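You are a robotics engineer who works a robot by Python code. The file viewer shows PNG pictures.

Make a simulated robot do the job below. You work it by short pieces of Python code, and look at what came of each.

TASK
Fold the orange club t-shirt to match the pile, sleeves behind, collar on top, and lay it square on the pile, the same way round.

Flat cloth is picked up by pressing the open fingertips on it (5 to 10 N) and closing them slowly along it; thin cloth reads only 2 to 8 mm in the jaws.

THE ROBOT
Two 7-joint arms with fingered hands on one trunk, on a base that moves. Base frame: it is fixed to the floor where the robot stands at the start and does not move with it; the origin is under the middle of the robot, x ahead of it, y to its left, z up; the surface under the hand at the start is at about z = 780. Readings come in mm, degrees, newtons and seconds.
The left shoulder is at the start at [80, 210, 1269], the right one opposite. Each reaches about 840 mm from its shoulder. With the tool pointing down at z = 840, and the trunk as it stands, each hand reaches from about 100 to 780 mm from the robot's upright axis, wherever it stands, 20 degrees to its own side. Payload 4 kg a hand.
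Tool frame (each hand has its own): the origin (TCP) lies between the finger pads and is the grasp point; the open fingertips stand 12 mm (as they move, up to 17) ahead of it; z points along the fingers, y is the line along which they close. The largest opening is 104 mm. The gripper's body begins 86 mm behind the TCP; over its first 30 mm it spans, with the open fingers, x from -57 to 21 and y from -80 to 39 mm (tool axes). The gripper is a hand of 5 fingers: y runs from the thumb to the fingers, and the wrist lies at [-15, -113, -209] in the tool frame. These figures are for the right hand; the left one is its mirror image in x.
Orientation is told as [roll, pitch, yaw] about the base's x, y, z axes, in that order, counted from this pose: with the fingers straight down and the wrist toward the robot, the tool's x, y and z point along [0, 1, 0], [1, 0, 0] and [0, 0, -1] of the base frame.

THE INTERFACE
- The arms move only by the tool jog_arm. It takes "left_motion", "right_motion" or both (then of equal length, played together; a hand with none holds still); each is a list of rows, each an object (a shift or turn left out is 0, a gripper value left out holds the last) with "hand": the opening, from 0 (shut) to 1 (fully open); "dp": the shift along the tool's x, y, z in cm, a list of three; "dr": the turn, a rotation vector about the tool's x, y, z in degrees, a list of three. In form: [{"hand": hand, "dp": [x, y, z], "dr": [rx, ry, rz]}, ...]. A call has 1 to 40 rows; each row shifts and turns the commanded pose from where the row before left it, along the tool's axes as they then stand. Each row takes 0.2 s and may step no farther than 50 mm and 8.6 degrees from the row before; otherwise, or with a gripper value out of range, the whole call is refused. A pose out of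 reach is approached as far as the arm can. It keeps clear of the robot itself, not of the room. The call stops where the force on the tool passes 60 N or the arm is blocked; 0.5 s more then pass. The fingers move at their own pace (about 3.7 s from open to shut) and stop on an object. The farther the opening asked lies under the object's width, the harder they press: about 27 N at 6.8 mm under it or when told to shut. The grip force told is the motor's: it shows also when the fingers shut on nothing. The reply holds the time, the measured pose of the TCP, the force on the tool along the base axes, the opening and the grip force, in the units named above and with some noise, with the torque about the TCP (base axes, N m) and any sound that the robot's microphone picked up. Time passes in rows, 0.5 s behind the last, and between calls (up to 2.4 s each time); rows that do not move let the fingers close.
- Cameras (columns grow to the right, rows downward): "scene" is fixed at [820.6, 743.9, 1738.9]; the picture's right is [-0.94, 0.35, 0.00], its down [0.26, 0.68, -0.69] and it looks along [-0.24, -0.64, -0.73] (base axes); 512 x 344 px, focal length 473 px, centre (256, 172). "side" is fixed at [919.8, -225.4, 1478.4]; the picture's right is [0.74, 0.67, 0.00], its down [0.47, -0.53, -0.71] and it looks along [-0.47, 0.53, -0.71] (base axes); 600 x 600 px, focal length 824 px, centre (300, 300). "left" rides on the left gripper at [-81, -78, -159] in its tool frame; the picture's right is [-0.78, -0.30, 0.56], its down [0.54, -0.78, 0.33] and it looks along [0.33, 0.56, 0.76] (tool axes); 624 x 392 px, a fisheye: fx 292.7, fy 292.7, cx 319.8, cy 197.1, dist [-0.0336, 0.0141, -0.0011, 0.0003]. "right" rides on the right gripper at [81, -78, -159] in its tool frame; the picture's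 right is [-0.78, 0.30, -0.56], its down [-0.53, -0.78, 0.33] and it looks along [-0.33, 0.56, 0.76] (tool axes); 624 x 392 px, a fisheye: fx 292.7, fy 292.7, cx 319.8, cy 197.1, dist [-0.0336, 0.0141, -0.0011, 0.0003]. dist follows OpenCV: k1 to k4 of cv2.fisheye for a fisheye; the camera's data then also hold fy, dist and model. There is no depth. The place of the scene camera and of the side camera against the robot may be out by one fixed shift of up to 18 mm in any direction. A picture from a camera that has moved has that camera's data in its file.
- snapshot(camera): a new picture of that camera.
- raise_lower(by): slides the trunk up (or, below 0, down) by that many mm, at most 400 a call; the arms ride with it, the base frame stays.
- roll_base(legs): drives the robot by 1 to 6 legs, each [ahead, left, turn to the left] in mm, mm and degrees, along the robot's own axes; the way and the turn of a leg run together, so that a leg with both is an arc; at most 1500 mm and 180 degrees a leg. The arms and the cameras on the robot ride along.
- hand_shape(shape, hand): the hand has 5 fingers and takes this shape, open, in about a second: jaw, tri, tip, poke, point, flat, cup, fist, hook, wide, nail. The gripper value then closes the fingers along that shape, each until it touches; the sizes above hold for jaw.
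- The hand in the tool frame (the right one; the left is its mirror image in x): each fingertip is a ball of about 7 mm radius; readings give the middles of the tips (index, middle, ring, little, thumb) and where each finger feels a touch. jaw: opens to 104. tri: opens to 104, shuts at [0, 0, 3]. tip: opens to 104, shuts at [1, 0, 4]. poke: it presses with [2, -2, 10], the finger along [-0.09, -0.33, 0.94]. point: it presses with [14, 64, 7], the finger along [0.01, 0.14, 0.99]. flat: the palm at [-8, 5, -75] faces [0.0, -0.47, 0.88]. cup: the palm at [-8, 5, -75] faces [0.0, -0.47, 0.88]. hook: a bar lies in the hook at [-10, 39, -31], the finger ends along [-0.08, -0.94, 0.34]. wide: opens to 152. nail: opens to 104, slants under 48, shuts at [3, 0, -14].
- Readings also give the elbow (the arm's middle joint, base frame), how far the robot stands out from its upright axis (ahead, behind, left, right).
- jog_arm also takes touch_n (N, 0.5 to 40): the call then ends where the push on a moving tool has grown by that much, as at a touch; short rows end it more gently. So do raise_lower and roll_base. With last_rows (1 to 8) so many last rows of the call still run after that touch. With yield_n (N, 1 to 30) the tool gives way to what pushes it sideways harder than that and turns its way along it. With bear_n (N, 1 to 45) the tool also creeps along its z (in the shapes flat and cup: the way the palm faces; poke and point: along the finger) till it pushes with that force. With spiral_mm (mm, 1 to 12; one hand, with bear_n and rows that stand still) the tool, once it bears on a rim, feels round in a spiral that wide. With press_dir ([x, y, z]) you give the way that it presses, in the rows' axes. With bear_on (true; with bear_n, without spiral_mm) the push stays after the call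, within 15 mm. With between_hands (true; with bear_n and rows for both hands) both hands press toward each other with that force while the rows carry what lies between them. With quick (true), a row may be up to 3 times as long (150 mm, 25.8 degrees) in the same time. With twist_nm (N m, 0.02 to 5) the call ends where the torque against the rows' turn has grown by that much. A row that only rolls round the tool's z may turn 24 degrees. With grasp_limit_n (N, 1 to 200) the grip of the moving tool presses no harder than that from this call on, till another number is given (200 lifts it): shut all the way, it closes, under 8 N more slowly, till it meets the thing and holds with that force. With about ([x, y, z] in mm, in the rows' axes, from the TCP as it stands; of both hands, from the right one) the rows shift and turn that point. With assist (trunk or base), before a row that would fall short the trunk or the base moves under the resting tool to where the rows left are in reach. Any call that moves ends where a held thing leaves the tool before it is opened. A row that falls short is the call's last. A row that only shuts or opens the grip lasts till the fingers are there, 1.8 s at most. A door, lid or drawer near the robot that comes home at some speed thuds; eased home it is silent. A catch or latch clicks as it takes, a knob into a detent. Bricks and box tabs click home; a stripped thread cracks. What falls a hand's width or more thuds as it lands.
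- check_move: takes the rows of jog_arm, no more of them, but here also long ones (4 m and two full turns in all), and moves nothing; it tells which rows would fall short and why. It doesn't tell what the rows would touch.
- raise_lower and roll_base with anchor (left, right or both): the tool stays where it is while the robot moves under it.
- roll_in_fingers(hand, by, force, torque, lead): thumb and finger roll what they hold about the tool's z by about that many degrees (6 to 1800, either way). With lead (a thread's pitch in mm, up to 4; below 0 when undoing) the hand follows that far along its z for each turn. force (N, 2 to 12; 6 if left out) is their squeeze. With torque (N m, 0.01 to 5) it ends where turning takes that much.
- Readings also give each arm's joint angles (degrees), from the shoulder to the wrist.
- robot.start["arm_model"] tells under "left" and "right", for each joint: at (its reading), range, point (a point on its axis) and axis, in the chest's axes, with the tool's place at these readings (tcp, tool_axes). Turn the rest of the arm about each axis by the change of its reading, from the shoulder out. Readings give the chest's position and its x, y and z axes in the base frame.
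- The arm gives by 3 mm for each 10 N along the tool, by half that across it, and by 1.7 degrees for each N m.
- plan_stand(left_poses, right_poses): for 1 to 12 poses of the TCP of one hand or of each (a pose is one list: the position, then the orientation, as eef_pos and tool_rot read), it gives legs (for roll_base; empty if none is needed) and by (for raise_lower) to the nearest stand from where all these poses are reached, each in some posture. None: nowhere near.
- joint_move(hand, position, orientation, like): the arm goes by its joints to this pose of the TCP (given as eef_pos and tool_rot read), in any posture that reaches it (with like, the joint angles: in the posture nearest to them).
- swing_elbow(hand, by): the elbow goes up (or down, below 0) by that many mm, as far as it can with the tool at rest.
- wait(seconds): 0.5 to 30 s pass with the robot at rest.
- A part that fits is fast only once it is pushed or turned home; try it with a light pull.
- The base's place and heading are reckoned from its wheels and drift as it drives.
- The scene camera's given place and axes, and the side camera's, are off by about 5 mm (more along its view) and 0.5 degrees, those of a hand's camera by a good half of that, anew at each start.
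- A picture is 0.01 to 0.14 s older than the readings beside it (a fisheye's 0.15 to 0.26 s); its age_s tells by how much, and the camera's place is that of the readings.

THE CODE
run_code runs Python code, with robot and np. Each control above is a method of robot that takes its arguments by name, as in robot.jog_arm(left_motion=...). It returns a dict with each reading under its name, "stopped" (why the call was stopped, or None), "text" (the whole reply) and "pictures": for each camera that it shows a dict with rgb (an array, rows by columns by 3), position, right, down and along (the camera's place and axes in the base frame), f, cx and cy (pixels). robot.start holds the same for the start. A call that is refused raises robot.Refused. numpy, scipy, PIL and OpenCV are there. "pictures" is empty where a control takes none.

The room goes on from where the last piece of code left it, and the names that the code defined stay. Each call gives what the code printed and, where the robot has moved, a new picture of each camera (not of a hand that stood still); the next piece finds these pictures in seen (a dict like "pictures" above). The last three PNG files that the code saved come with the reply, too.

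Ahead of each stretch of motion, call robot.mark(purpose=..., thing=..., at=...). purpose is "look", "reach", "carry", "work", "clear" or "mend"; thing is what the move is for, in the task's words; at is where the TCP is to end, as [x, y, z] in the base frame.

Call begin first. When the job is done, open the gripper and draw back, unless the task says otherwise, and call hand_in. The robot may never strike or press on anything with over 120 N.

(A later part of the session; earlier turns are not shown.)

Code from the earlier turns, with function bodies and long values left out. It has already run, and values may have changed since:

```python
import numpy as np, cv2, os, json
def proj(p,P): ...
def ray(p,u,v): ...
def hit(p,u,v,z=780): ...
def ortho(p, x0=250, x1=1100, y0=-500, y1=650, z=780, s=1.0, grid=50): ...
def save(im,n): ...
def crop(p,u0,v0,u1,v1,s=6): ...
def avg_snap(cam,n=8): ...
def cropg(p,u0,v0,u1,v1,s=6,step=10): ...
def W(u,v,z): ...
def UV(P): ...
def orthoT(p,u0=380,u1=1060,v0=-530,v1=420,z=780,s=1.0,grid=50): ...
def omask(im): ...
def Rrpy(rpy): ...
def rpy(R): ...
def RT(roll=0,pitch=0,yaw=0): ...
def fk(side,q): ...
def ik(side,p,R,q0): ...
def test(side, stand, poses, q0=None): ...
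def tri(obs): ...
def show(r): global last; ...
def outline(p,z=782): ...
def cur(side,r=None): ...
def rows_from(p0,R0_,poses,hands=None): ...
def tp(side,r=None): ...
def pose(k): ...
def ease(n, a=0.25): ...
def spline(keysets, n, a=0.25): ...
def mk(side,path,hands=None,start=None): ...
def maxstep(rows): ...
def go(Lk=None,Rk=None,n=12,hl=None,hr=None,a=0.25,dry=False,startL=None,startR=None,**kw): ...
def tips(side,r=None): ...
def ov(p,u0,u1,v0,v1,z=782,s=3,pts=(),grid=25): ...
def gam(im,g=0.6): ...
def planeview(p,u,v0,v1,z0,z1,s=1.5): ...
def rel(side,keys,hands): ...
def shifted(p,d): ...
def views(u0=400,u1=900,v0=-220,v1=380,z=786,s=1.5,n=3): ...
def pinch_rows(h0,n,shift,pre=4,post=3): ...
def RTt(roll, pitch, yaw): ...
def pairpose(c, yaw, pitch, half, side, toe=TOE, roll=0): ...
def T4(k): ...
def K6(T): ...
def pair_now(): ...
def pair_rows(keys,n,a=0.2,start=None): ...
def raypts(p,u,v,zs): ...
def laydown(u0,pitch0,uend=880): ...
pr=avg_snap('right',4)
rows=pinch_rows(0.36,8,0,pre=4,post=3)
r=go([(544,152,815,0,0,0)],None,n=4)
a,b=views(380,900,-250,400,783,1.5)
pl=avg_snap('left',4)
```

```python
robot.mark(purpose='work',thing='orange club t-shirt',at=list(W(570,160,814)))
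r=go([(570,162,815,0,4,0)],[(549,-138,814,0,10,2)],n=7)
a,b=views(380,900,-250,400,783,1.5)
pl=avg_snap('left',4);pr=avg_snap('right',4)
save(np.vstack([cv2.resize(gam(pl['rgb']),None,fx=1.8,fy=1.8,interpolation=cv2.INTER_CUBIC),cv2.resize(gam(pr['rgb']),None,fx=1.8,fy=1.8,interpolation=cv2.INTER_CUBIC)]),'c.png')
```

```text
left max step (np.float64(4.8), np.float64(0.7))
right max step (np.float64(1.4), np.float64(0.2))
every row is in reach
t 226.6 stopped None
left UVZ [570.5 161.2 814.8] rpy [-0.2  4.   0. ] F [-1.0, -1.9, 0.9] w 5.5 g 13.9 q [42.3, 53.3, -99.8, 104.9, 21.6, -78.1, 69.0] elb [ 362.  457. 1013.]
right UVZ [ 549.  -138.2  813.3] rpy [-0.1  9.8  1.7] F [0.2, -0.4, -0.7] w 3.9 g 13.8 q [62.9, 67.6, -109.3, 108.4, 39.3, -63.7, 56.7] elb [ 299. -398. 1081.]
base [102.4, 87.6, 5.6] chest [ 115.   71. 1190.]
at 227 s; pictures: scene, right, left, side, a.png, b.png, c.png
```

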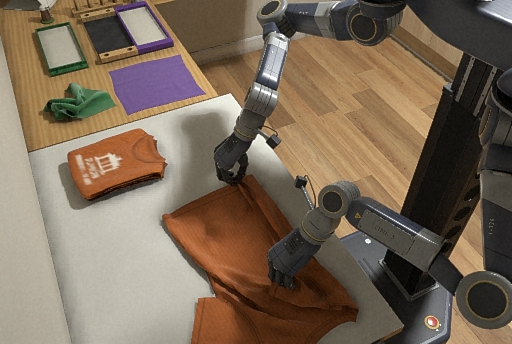

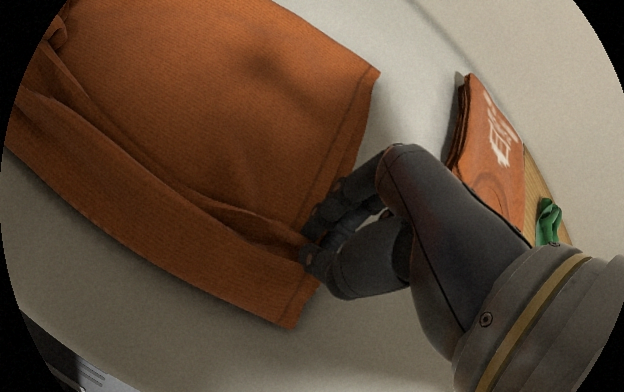

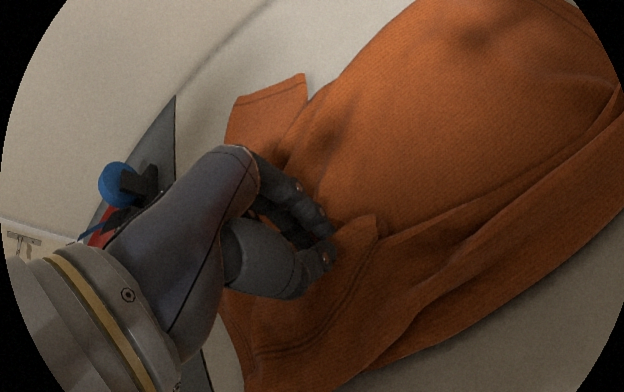

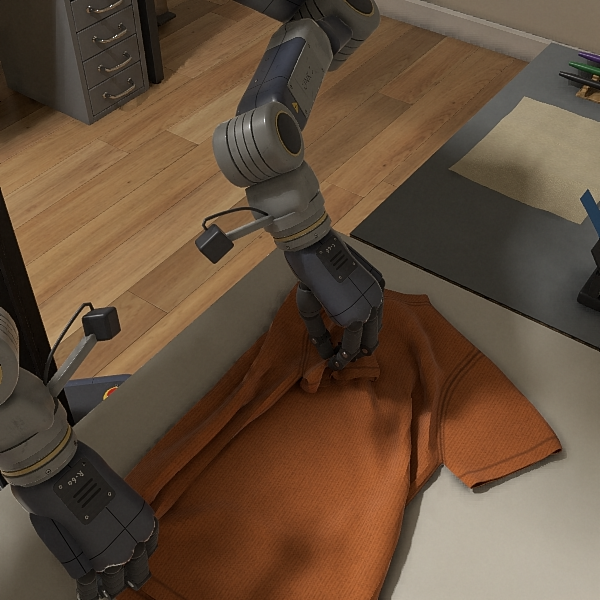

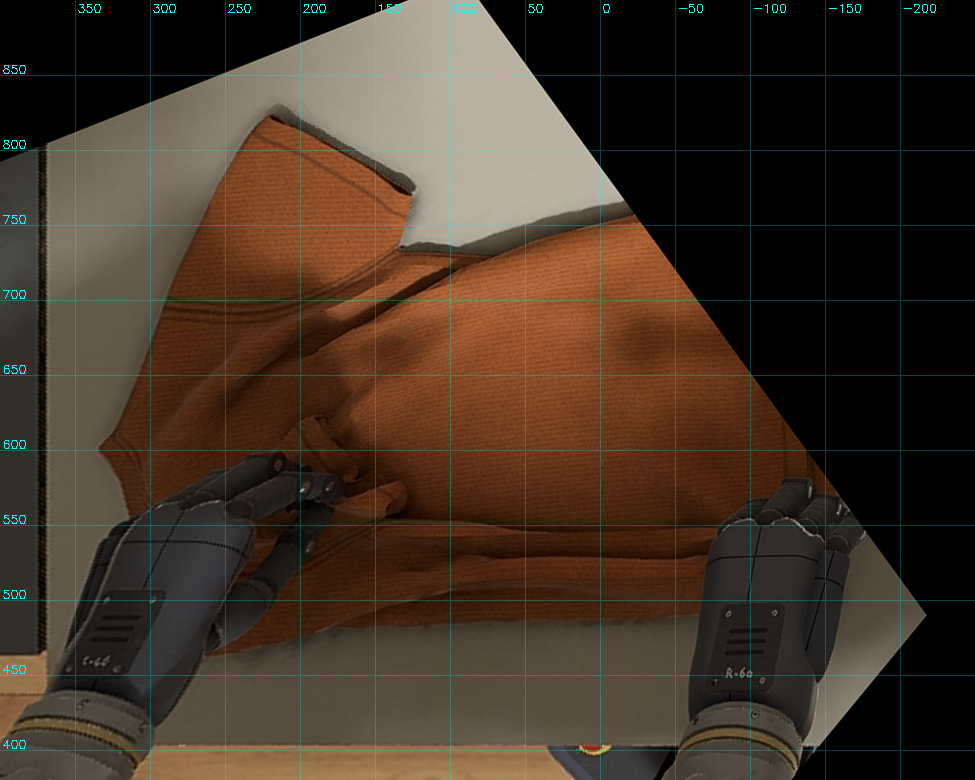

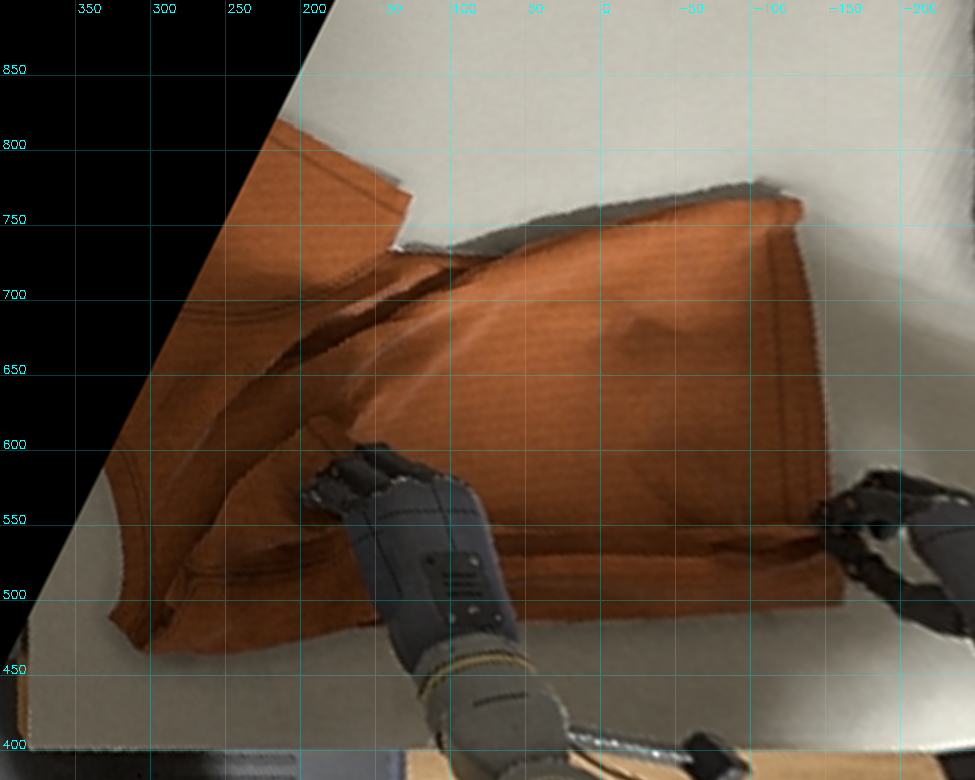

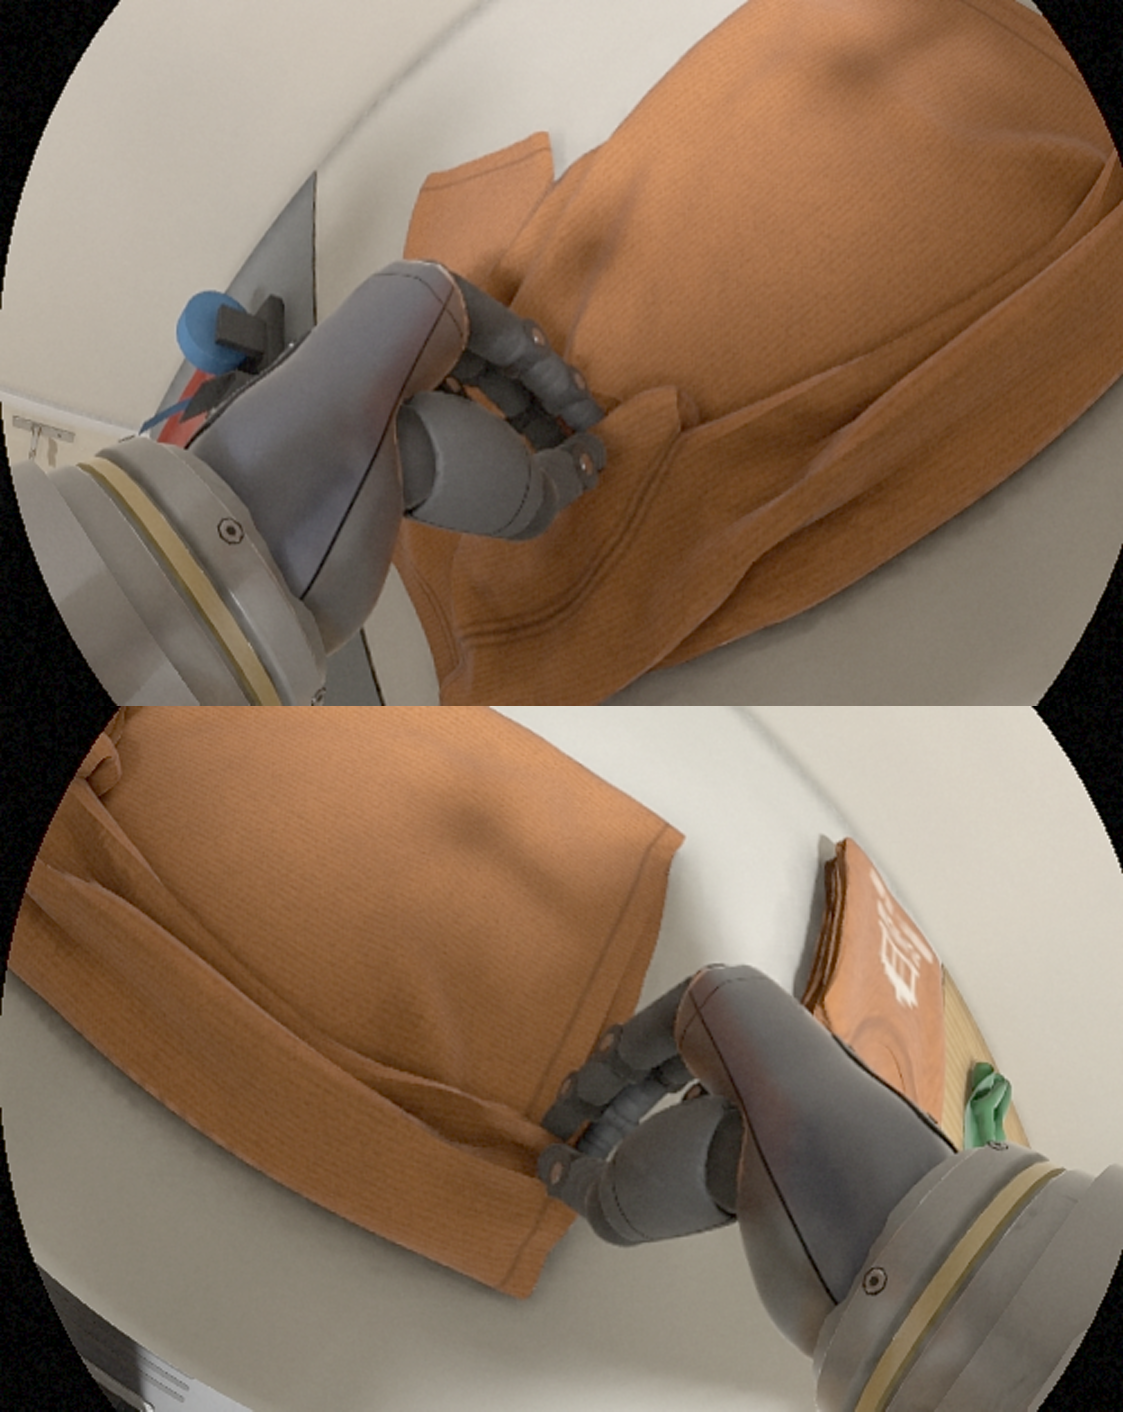

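```python
robot.mark(purpose='clear',thing='orange club t-shirt',at=list(W(680,190,870)))
hands=[0.0,0.1,0.17,0.24,0.3,0.36,0.42,0.44,0.44,0.44,0.44,0.44,0.44,0.44,0.44,0.44]
kl=[(-2,-3,-6,0,0,0),(-2,-4,-10,0,0,0),(0,-4,-11,0,0,0),(3,-4,-11,0,0,0),(7,-4,-11,0,0,0),(11,-4,-11,0,0,0),(15,-4,-11,0,0,0),(22,-4,-10,0,0,0),(30,-4,-8,0,0,0),(38,-3,-3,0,0,0),(47,-1,6,0,0,0),(60,3,20,0,-1,0),(78,10,36,0,-2,0),(100,18,48,0,-3,0),(120,24,53,0,-4,0),(130,27,54,0,-4,0)]
kr=[(-1,-2,-5,0,0,0),(-1,-3,-8,0,0,0),(1,-3,-9,0,0,0),(4,-3,-9,0,0,0),(8,-3,-9,0,0,0),(12,-3,-9,0,0,0),(16,-3,-9,0,0,0),(24,-3,-8,0,0,0),(33,-3,-7,0,0,0),(43,-3,-3,0,-1,0),(54,-2,6,0,-2,0),(70,0,20,0,-4,0),(92,4,36,0,-6,0),(118,9,48,0,-8,-1),(142,13,54,0,-9,-2),(155,15,56,0,-10,-2)]
L=rel('left',kl,hands);R=rel('right',kr,hands)
c=robot.check_move(left_motion=L,right_motion=R)['text'];print(c.split('\n')[0])
if 'every row' in c:
    r=robot.jog_arm(left_motion=L,right_motion=R);show(r)
    a,b=views(380,900,-250,400,783,1.5)
    pl=avg_snap('left',4);pr=avg_snap('right',4)
    save(np.vstack([cv2.resize(gam(pl['rgb']),None,fx=1.8,fy=1.8,interpolation=cv2.INTER_CUBIC),cv2.resize(gam(pr['rgb']),None,fx=1.8,fy=1.8,interpolation=cv2.INTER_CUBIC)]),'c.png')
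```

```text
every row is in reach
t 230.4 stopped None
left UVZ [700.5 188.2 869.3] rpy [-0.2  0.3 -0.1] F [1.1, -1.9, -0.7] w 45.1 g 0.1 q [33.9, 64.1, -84.8, 85.6, 34.5, -69.7, 55.0] elb [ 408.  446. 1058.]
right UVZ [ 704.3 -122.4  869.4] rpy [-0.2  0.  -0.1] F [-0.2, -0.3, -1.6] w 45.5 g 0.0 q [43.9, 72.6, -94.3, 85.8, 44.1, -59.2, 52.2] elb [ 382. -354. 1102.]
base [102.4, 87.6, 5.6] chest [ 116.   71. 1190.]
at 230 s; pictures: scene, right, left, side, a.png, b.png, c.png
```

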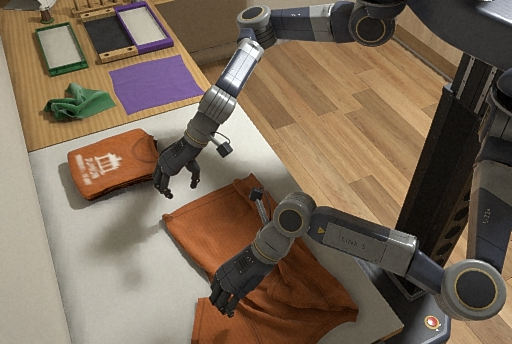

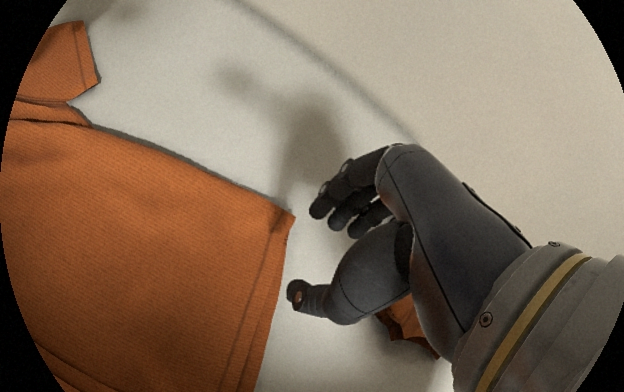

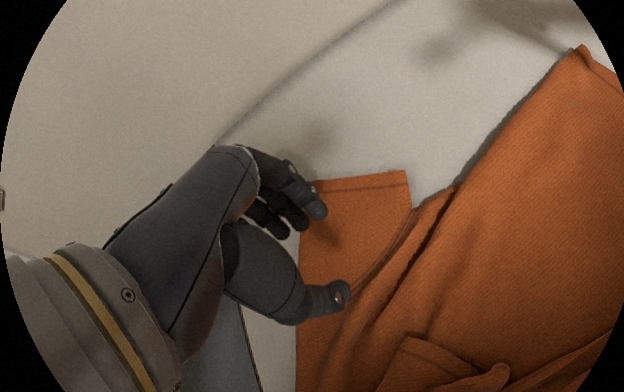

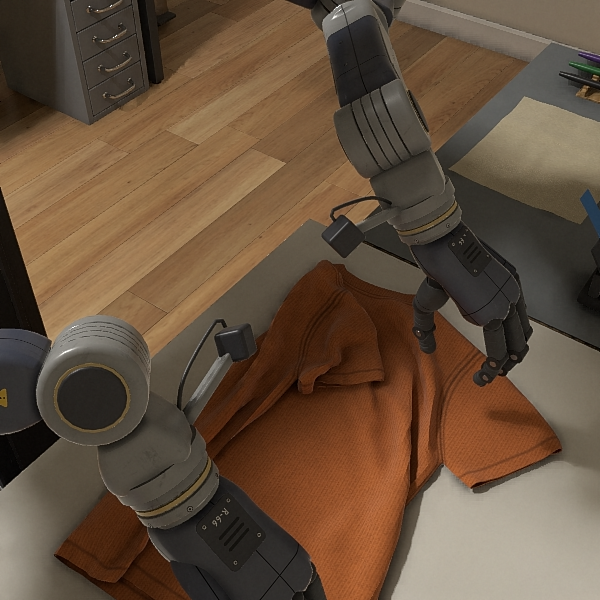

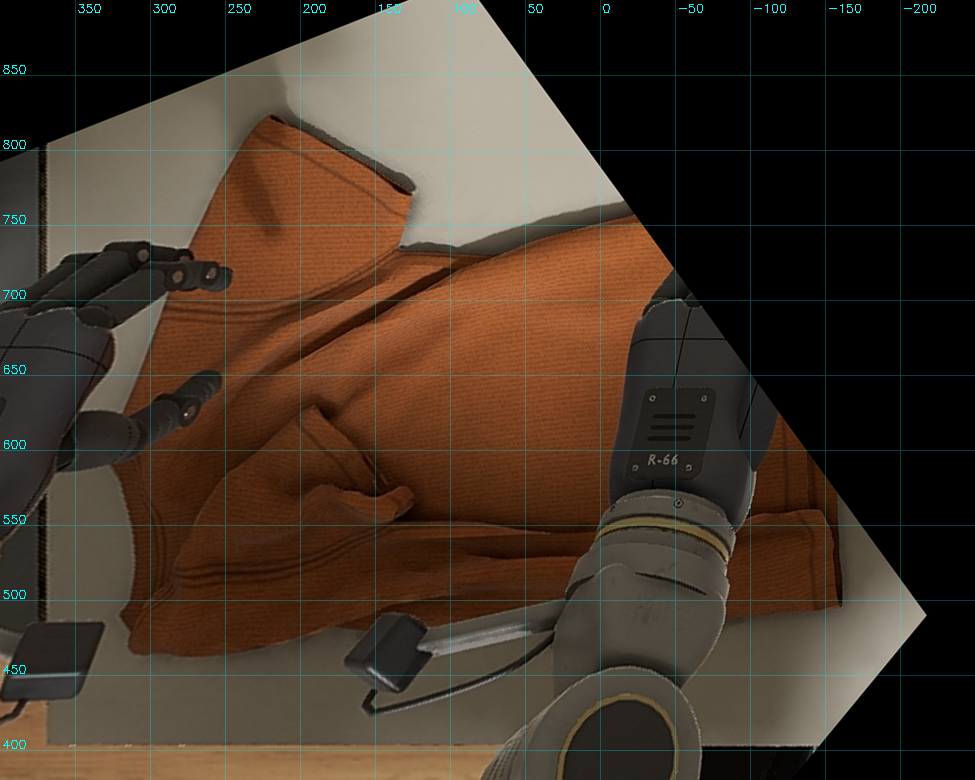

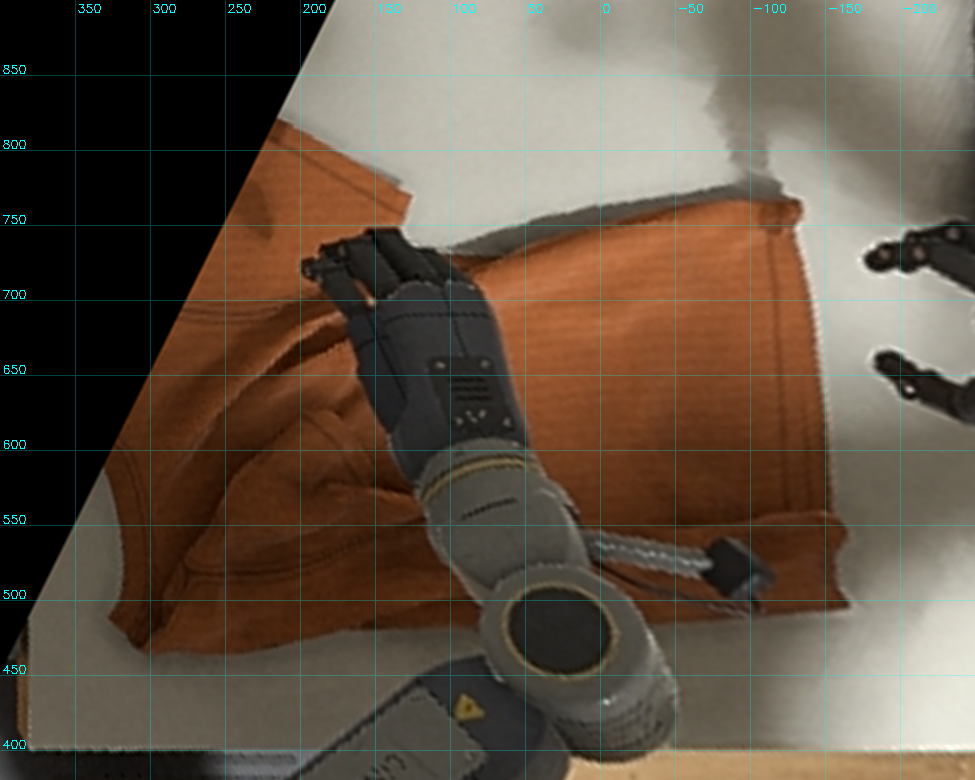

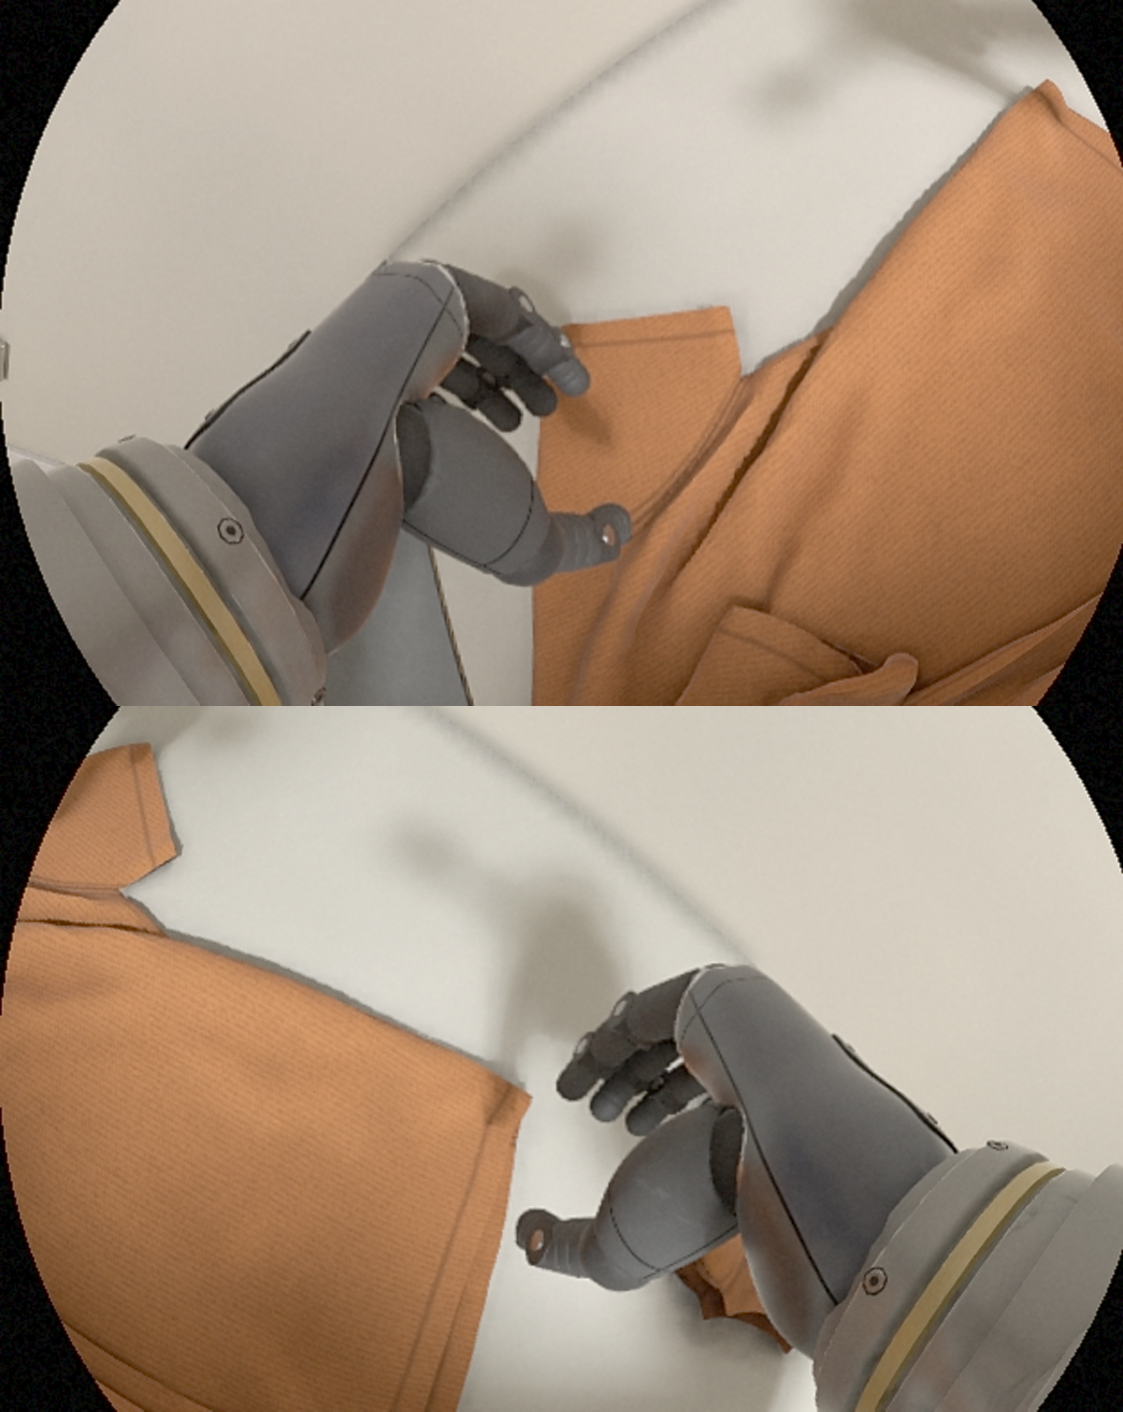

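```python
a_=avg_snap('side',8)
save(cv2.resize(gam(a_['rgb'][240:520,170:470]),None,fx=4.5,fy=4.5,interpolation=cv2.INTER_CUBIC),'a.png')
save(gam(orthoT(pr,600,860,-200,100,784,3.5,25)),'b.png')
save(gam(orthoT(pl,560,860,50,350,784,3.5,25)),'c.png')
```

```text
at 230 s; pictures: a.png, b.png, c.png
```

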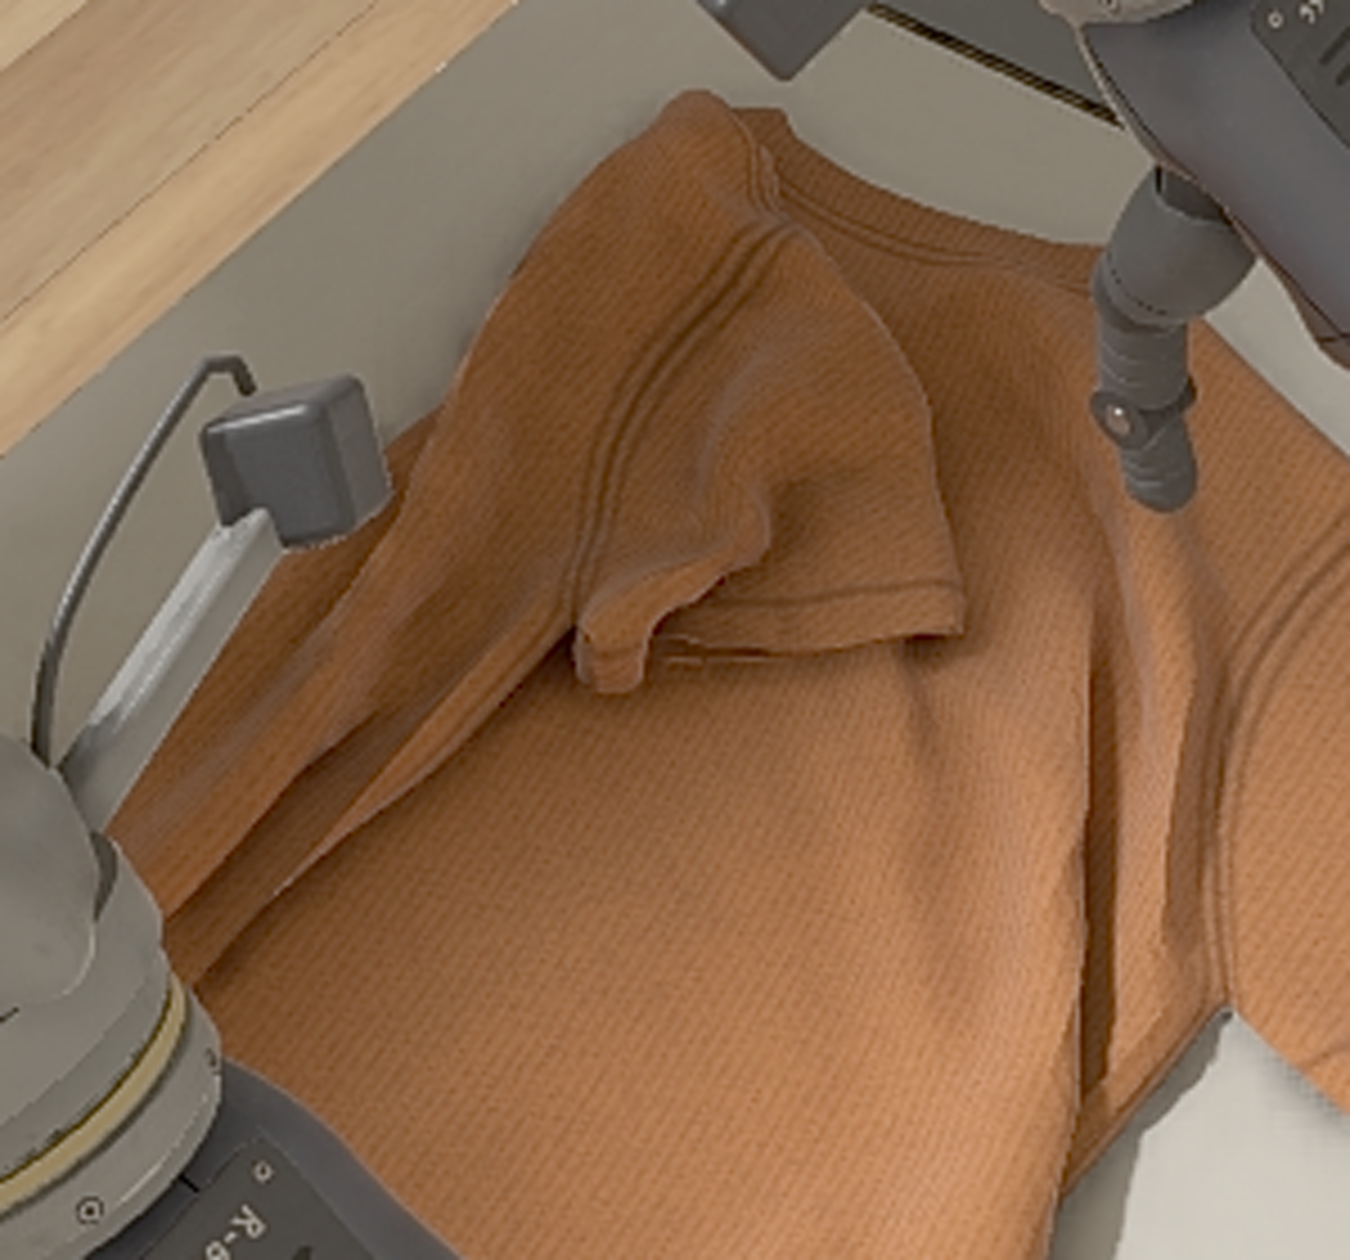

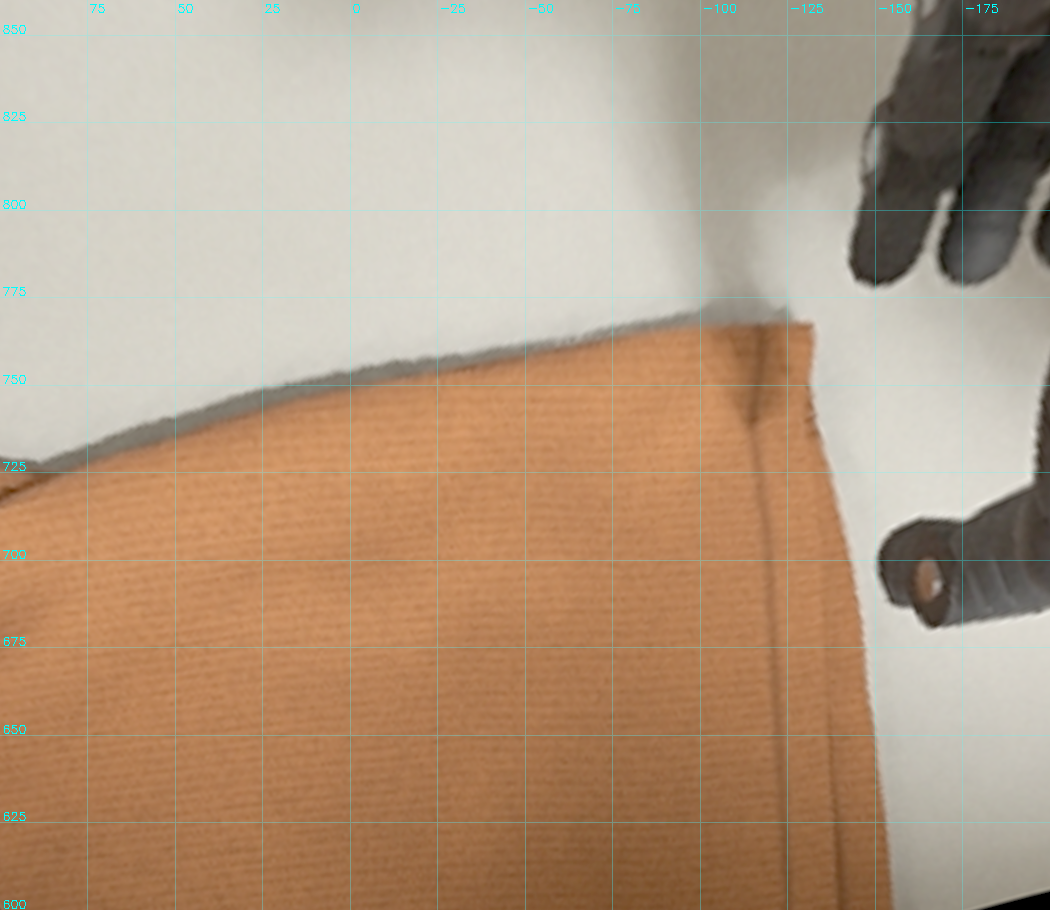

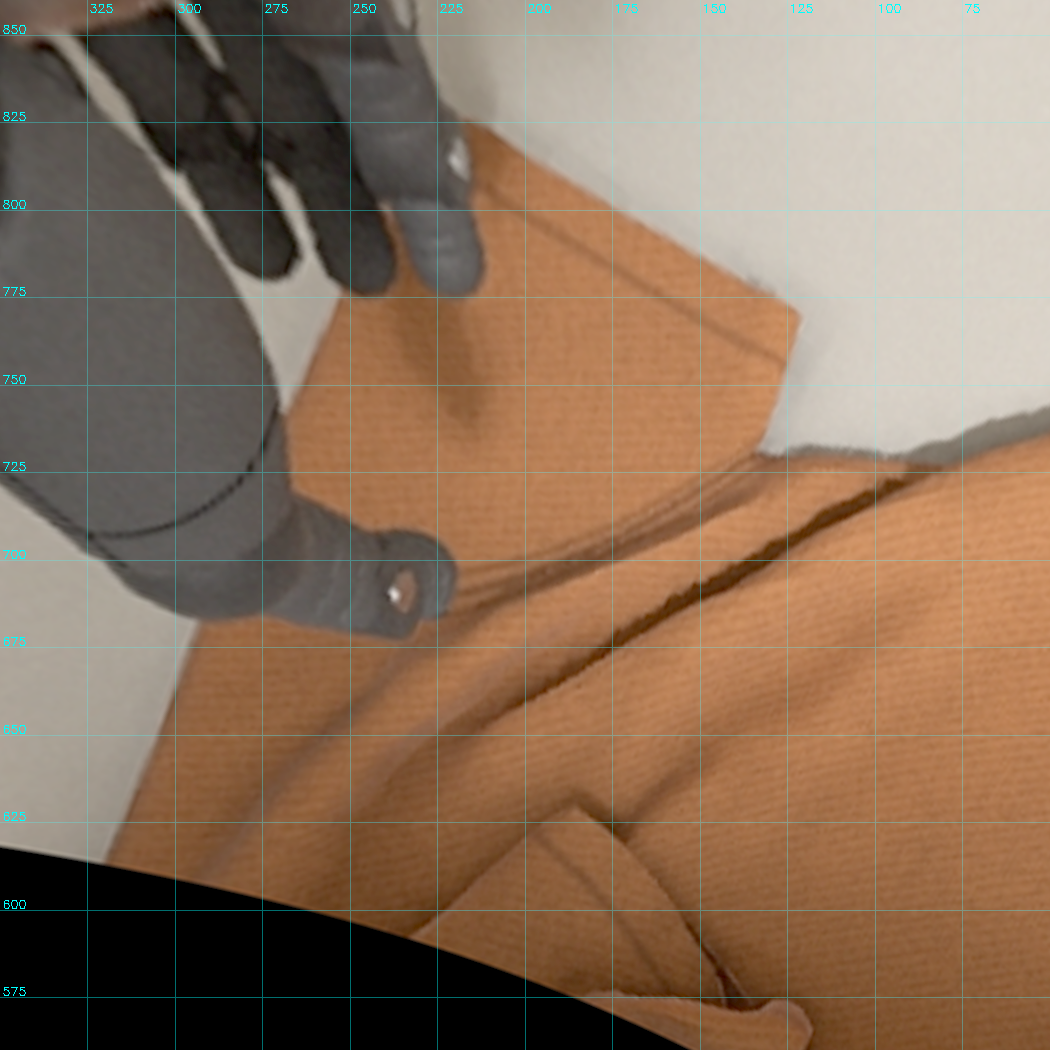

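```python
robot.mark(purpose='reach',thing='orange club t-shirt',at=list(W(779,199,793)))
r=go([(765,197,835,0,0,0),(779,199,799,0,0,0)],[(740,-115,835,0,0,0),(747,-113,799,0,0,0)],n=9,hl=0.38,hr=0.38)
rows=pinch_rows(0.38,8,0,pre=4,post=3)
r=robot.jog_arm(left_motion=rows,right_motion=rows,bear_n=6);show(r)
print(r['left_fingertips'],r['right_fingertips'])
robot.mark(purpose='work',thing='orange club t-shirt',at=list(W(790,206,812)))
r=go([(790,206,810,0,0,0)],[(746,-129,810,0,0,0)],n=6)
print(r['left_fingertips'],r['right_fingertips'])
def look(u0=380,u1=900,v0=-250,v1=400,z=783,s=1.5):
    global a,b,pl,pr
    a,b=views(u0,u1,v0,v1,z,s)
    pl=avg_snap('left',4);pr=avg_snap('right',4)
    save(np.vstack([cv2.resize(gam(pl['rgb']),None,fx=1.8,fy=1.8,interpolation=cv2.INTER_CUBIC),cv2.resize(gam(pr['rgb']),None,fx=1.8,fy=1.8,interpolation=cv2.INTER_CUBIC)]),'c.png')
look()
```

```text
left max step (np.float64(16.5), np.float64(0.1))
right max step (np.float64(13.7), np.float64(0.1))
every row is in reach
t 232.8 stopped None
left UVZ [779.6 199.2 798.2] rpy [ 0.1 -0.1 -0.1] F [1.8, -0.6, 4.3] w 38.9 g 0.0 q [23.2, 62.2, -83.1, 57.7, 36.3, -52.2, 46.4] elb [ 430.  401. 1048.]
right UVZ [ 747.1 -112.9  798.6] rpy [-0.3  0.  -0.1] F [0.4, -1.2, 0.1] w 39.3 g 0.1 q [34.7, 67.1, -96.3, 67.9, 41.8, -48.6, 50.3] elb [ 406. -315. 1075.]
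base [102.4, 87.6, 5.6] chest [ 116.   72. 1190.]
t 239.5 stopped None
left UVZ [779.9 198.9 792.1] rpy [ 0.  -0.3 -0.1] F [0.5, -1.6, 6.4] w 3.2 g 14.2 q [22.8, 61.5, -82.9, 56.5, 35.8, -51.0, 46.3] elb [ 429.  399. 1045.]
right UVZ [ 747.3 -112.6  792.5] rpy [-0.1 -0.1 -0.1] F [0.3, 1.6, 4.7] w 0.0 g 14.0 q [34.4, 66.1, -96.1, 66.7, 41.1, -47.7, 50.0] elb [ 405. -312. 1071.]
base [102.4, 87.6, 5.6] chest [ 115.   72. 1190.]
[[-5.9, 6.8, 3.1], [11.0, 5.0, 1.4], [27.0, 4.4, -0.1], [41.8, 6.4, -12.4], [0.9, 0.3, 0.1]] [[3.7, 4.8, 4.9], [-11.7, 3.5, 5.0], [-28.5, 0.9, 0.8], [-42.4, 2.3, -11.8], [-0.6, -8.5, 2.9]]
left max step (np.float64(4.4), np.float64(0.1))
right max step (np.float64(4.8), np.float64(0.0))
every row is in reach
t 240.8 stopped stopped in row 5 (left hand): the held thing left the tool; the commanded pose is now the measured one
left UVZ [788.5 205.3 804.6] rpy [ 0.2 -0.1 -0.1] F [-0.9, -3.1, 1.0] w 0.0 g 4.9 q [22.8, 63.0, -81.7, 55.8, 37.8, -51.9, 44.0] elb [ 432.  401. 1051.]
right UVZ [ 746.4 -127.5  804.1] rpy [-0.2  0.  -0.1] F [-0.1, 0.9, -1.6] w 0.0 g 13.8 q [37.0, 67.3, -95.6, 68.8, 42.8, -48.6, 47.8] elb [ 399. -324. 1076.]
base [102.4, 87.6, 5.6] chest [ 116.   71. 1190.]
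[[-6.0, 6.8, 5.3], [11.2, 5.5, 3.5], [28.2, 1.2, 0.3], [41.1, 3.5, -11.5], [1.2, -3.2, 1.6]] [[4.0, 3.8, 5.0], [-11.7, 3.5, 5.0], [-28.5, 0.9, 0.8], [-42.4, 2.3, -11.8], [-0.6, -8.5, 2.9]]
at 241 s; pictures: scene, right, left, side, a.png, b.png, c.png
```

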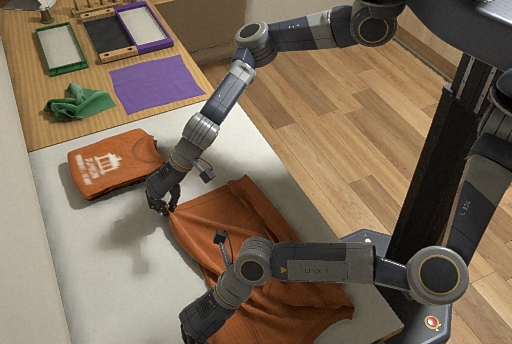

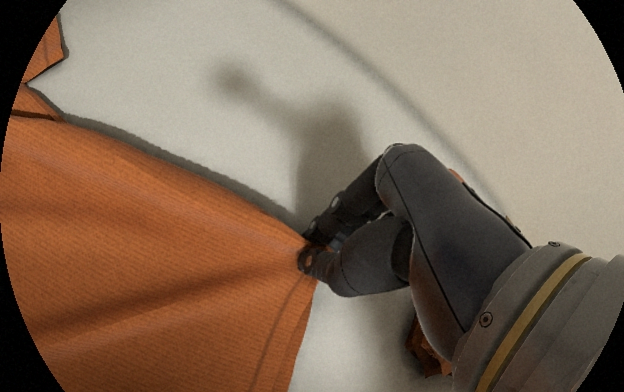

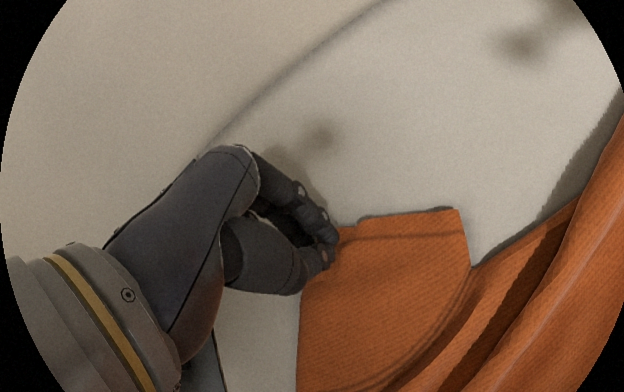

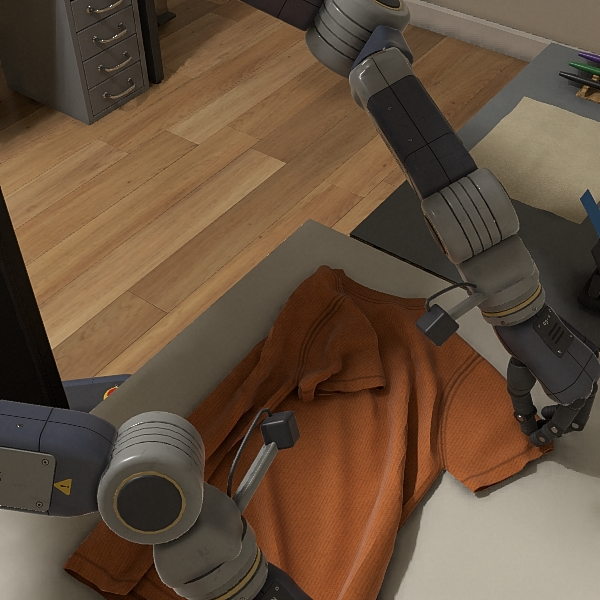

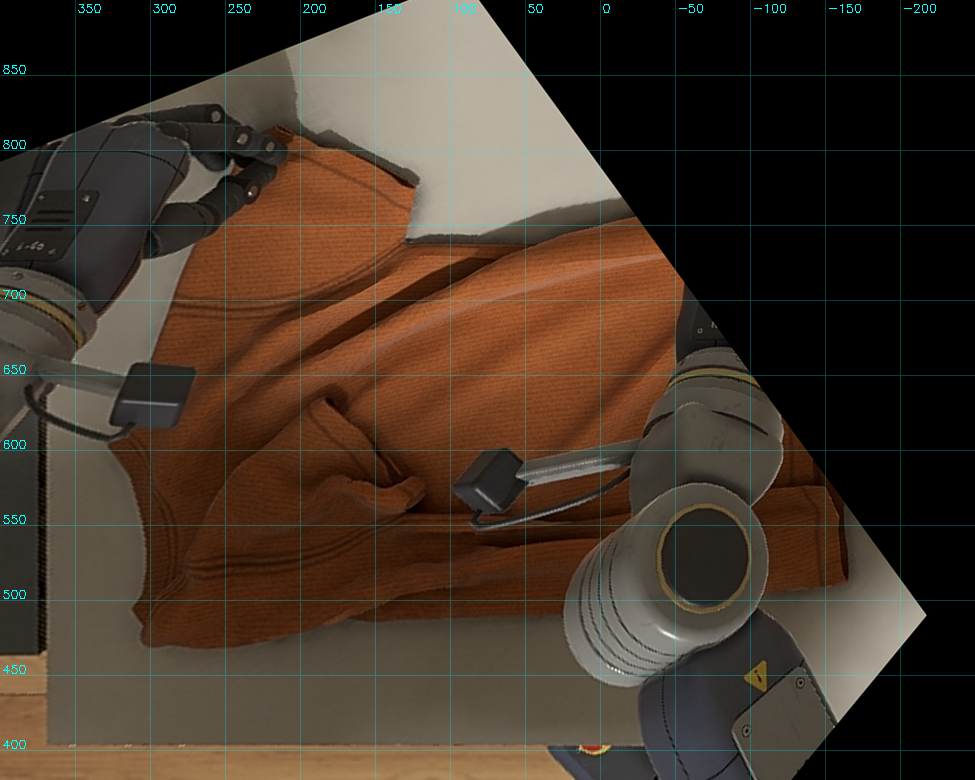

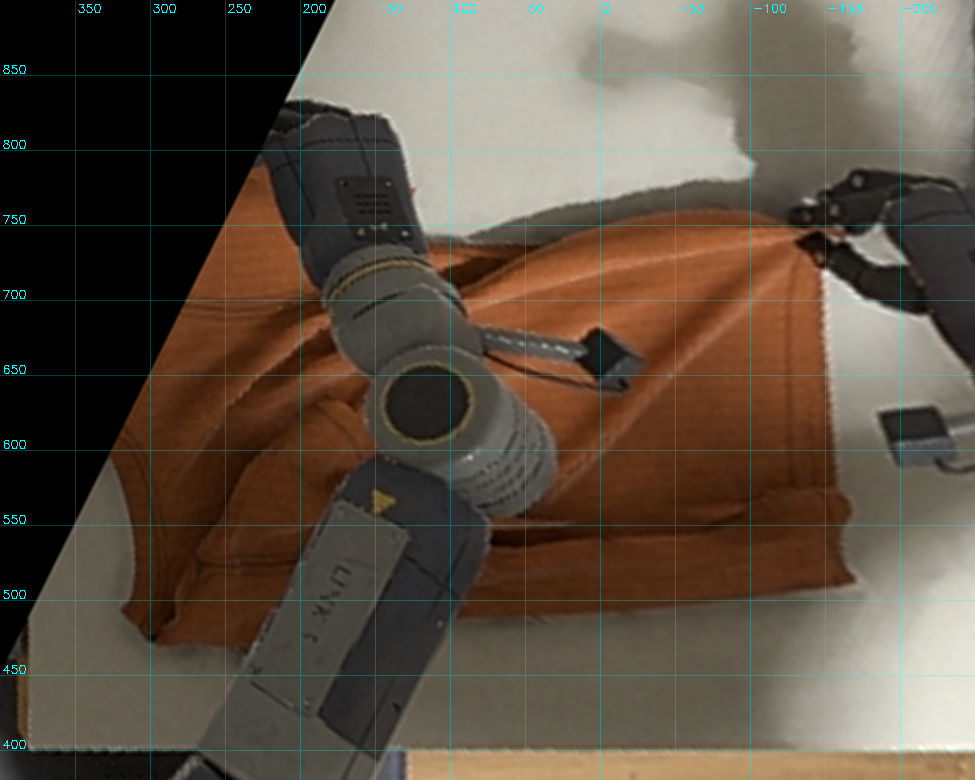

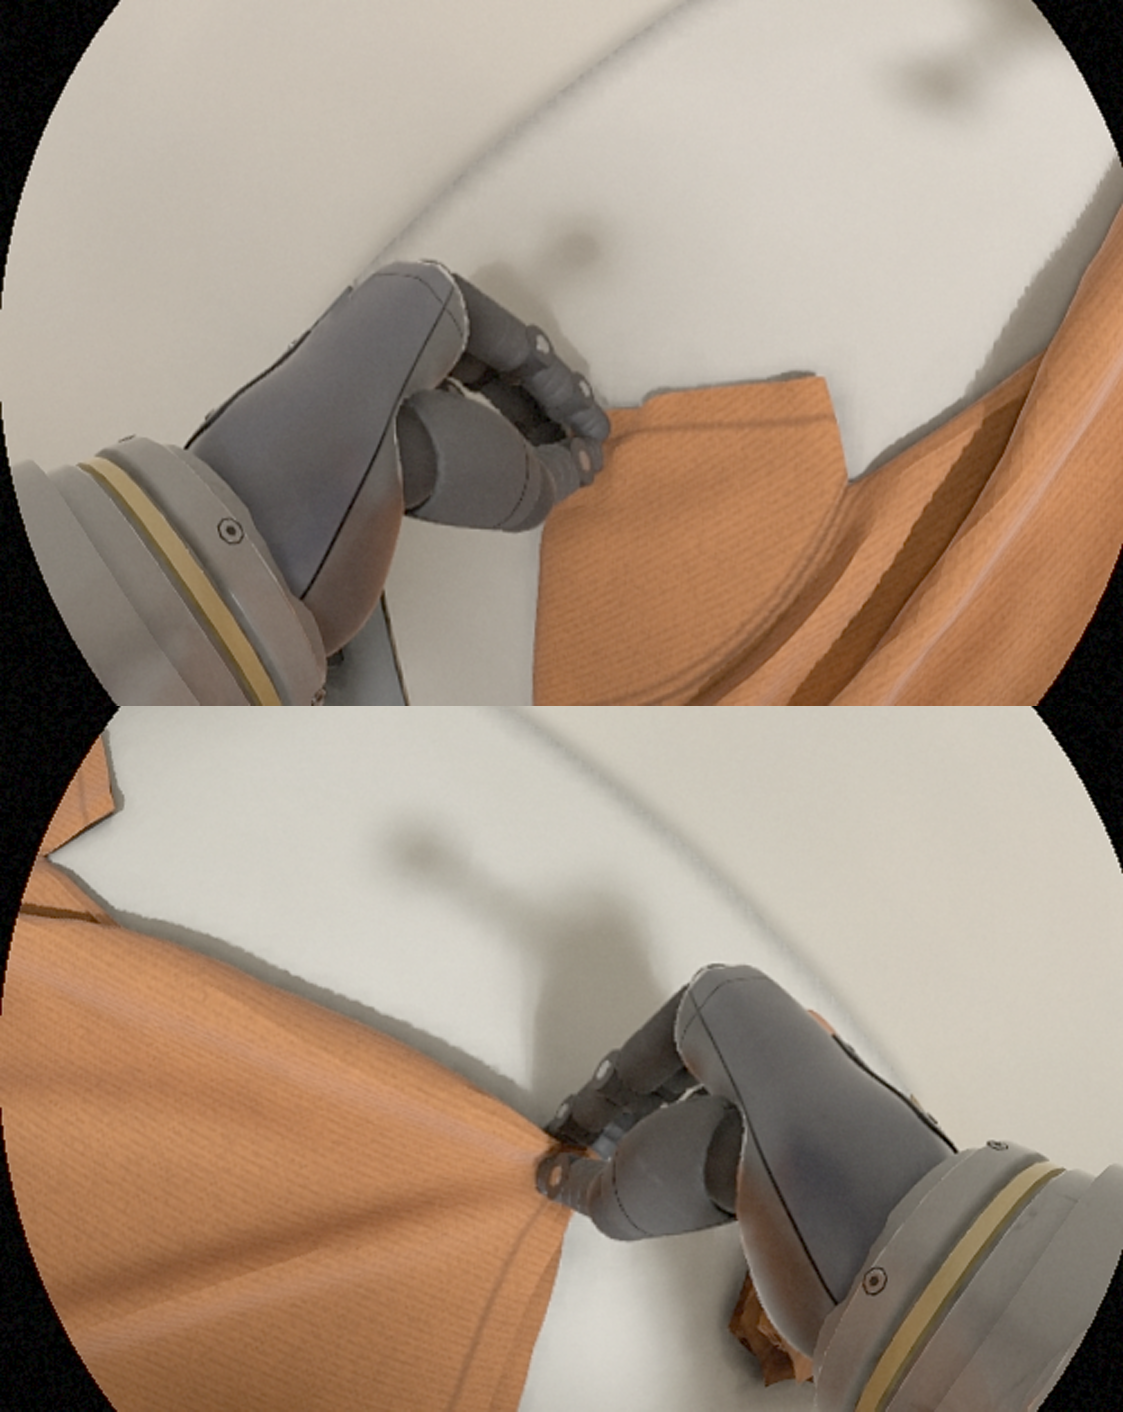

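```python
robot.mark(purpose='mend',thing='orange club t-shirt',at=list(W(770,197,792)))
k0=tp('left')
poses=[(787,204,808,0,-0.5,0),(784,202,811,0,-1,0),(780,200,812,0,-2,0),(776,199,811,0,-2.5,0),(773,198,809,0,-3,0),(771,197,806,0,-3,0),(770,197,802,0,-3,0),(770,197,799,0,-3,0),(770,197,798,0,-3,0)]
rows=mk('left',poses,[0.1,0.17,0.24,0.3,0.36,0.42,0.48,0.48,0.48])
r=robot.jog_arm(left_motion=rows);show(r);print(r['left_fingertips']);print(tips('left').round())
pl=avg_snap('left',3)
save(cv2.resize(gam(pl['rgb']),None,fx=2,fy=2,interpolation=cv2.INTER_CUBIC),'a.png')
a_=avg_snap('side',4)
save(cv2.resize(gam(a_['rgb'][330:530,420:600]),None,fx=5,fy=5,interpolation=cv2.INTER_CUBIC),'b.png')
```

```text
t 243.1 stopped None
left UVZ [769.4 197.2 798.4] rpy [ 0.1 -2.9  0. ] F [0.8, -0.2, 1.9] w 47.6 g 0.0 q [26.0, 59.6, -83.5, 63.1, 29.8, -52.4, 50.4] elb [ 418.  410. 1036.]
right UVZ [ 746.6 -127.4  804. ] rpy [-0.2  0.  -0.1] F [-0.3, 1.0, -1.8] w 0.0 g 13.6 q [37.0, 67.3, -95.6, 68.7, 42.8, -48.6, 47.8] elb [ 399. -324. 1076.]
base [102.4, 87.6, 5.6] chest [ 116.   72. 1190.]
[[-6.2, 31.5, 3.9], [11.2, 31.7, 4.0], [28.3, 33.3, 0.2], [41.7, 33.4, -12.2], [1.0, -33.1, 3.3]]
[[801. 191. 796.]
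 [801. 208. 796.]
 [803. 225. 800.]
 [802. 239. 812.]
 [737. 198. 793.]]
at 243 s; pictures: scene, left, side, a.png, b.png
```

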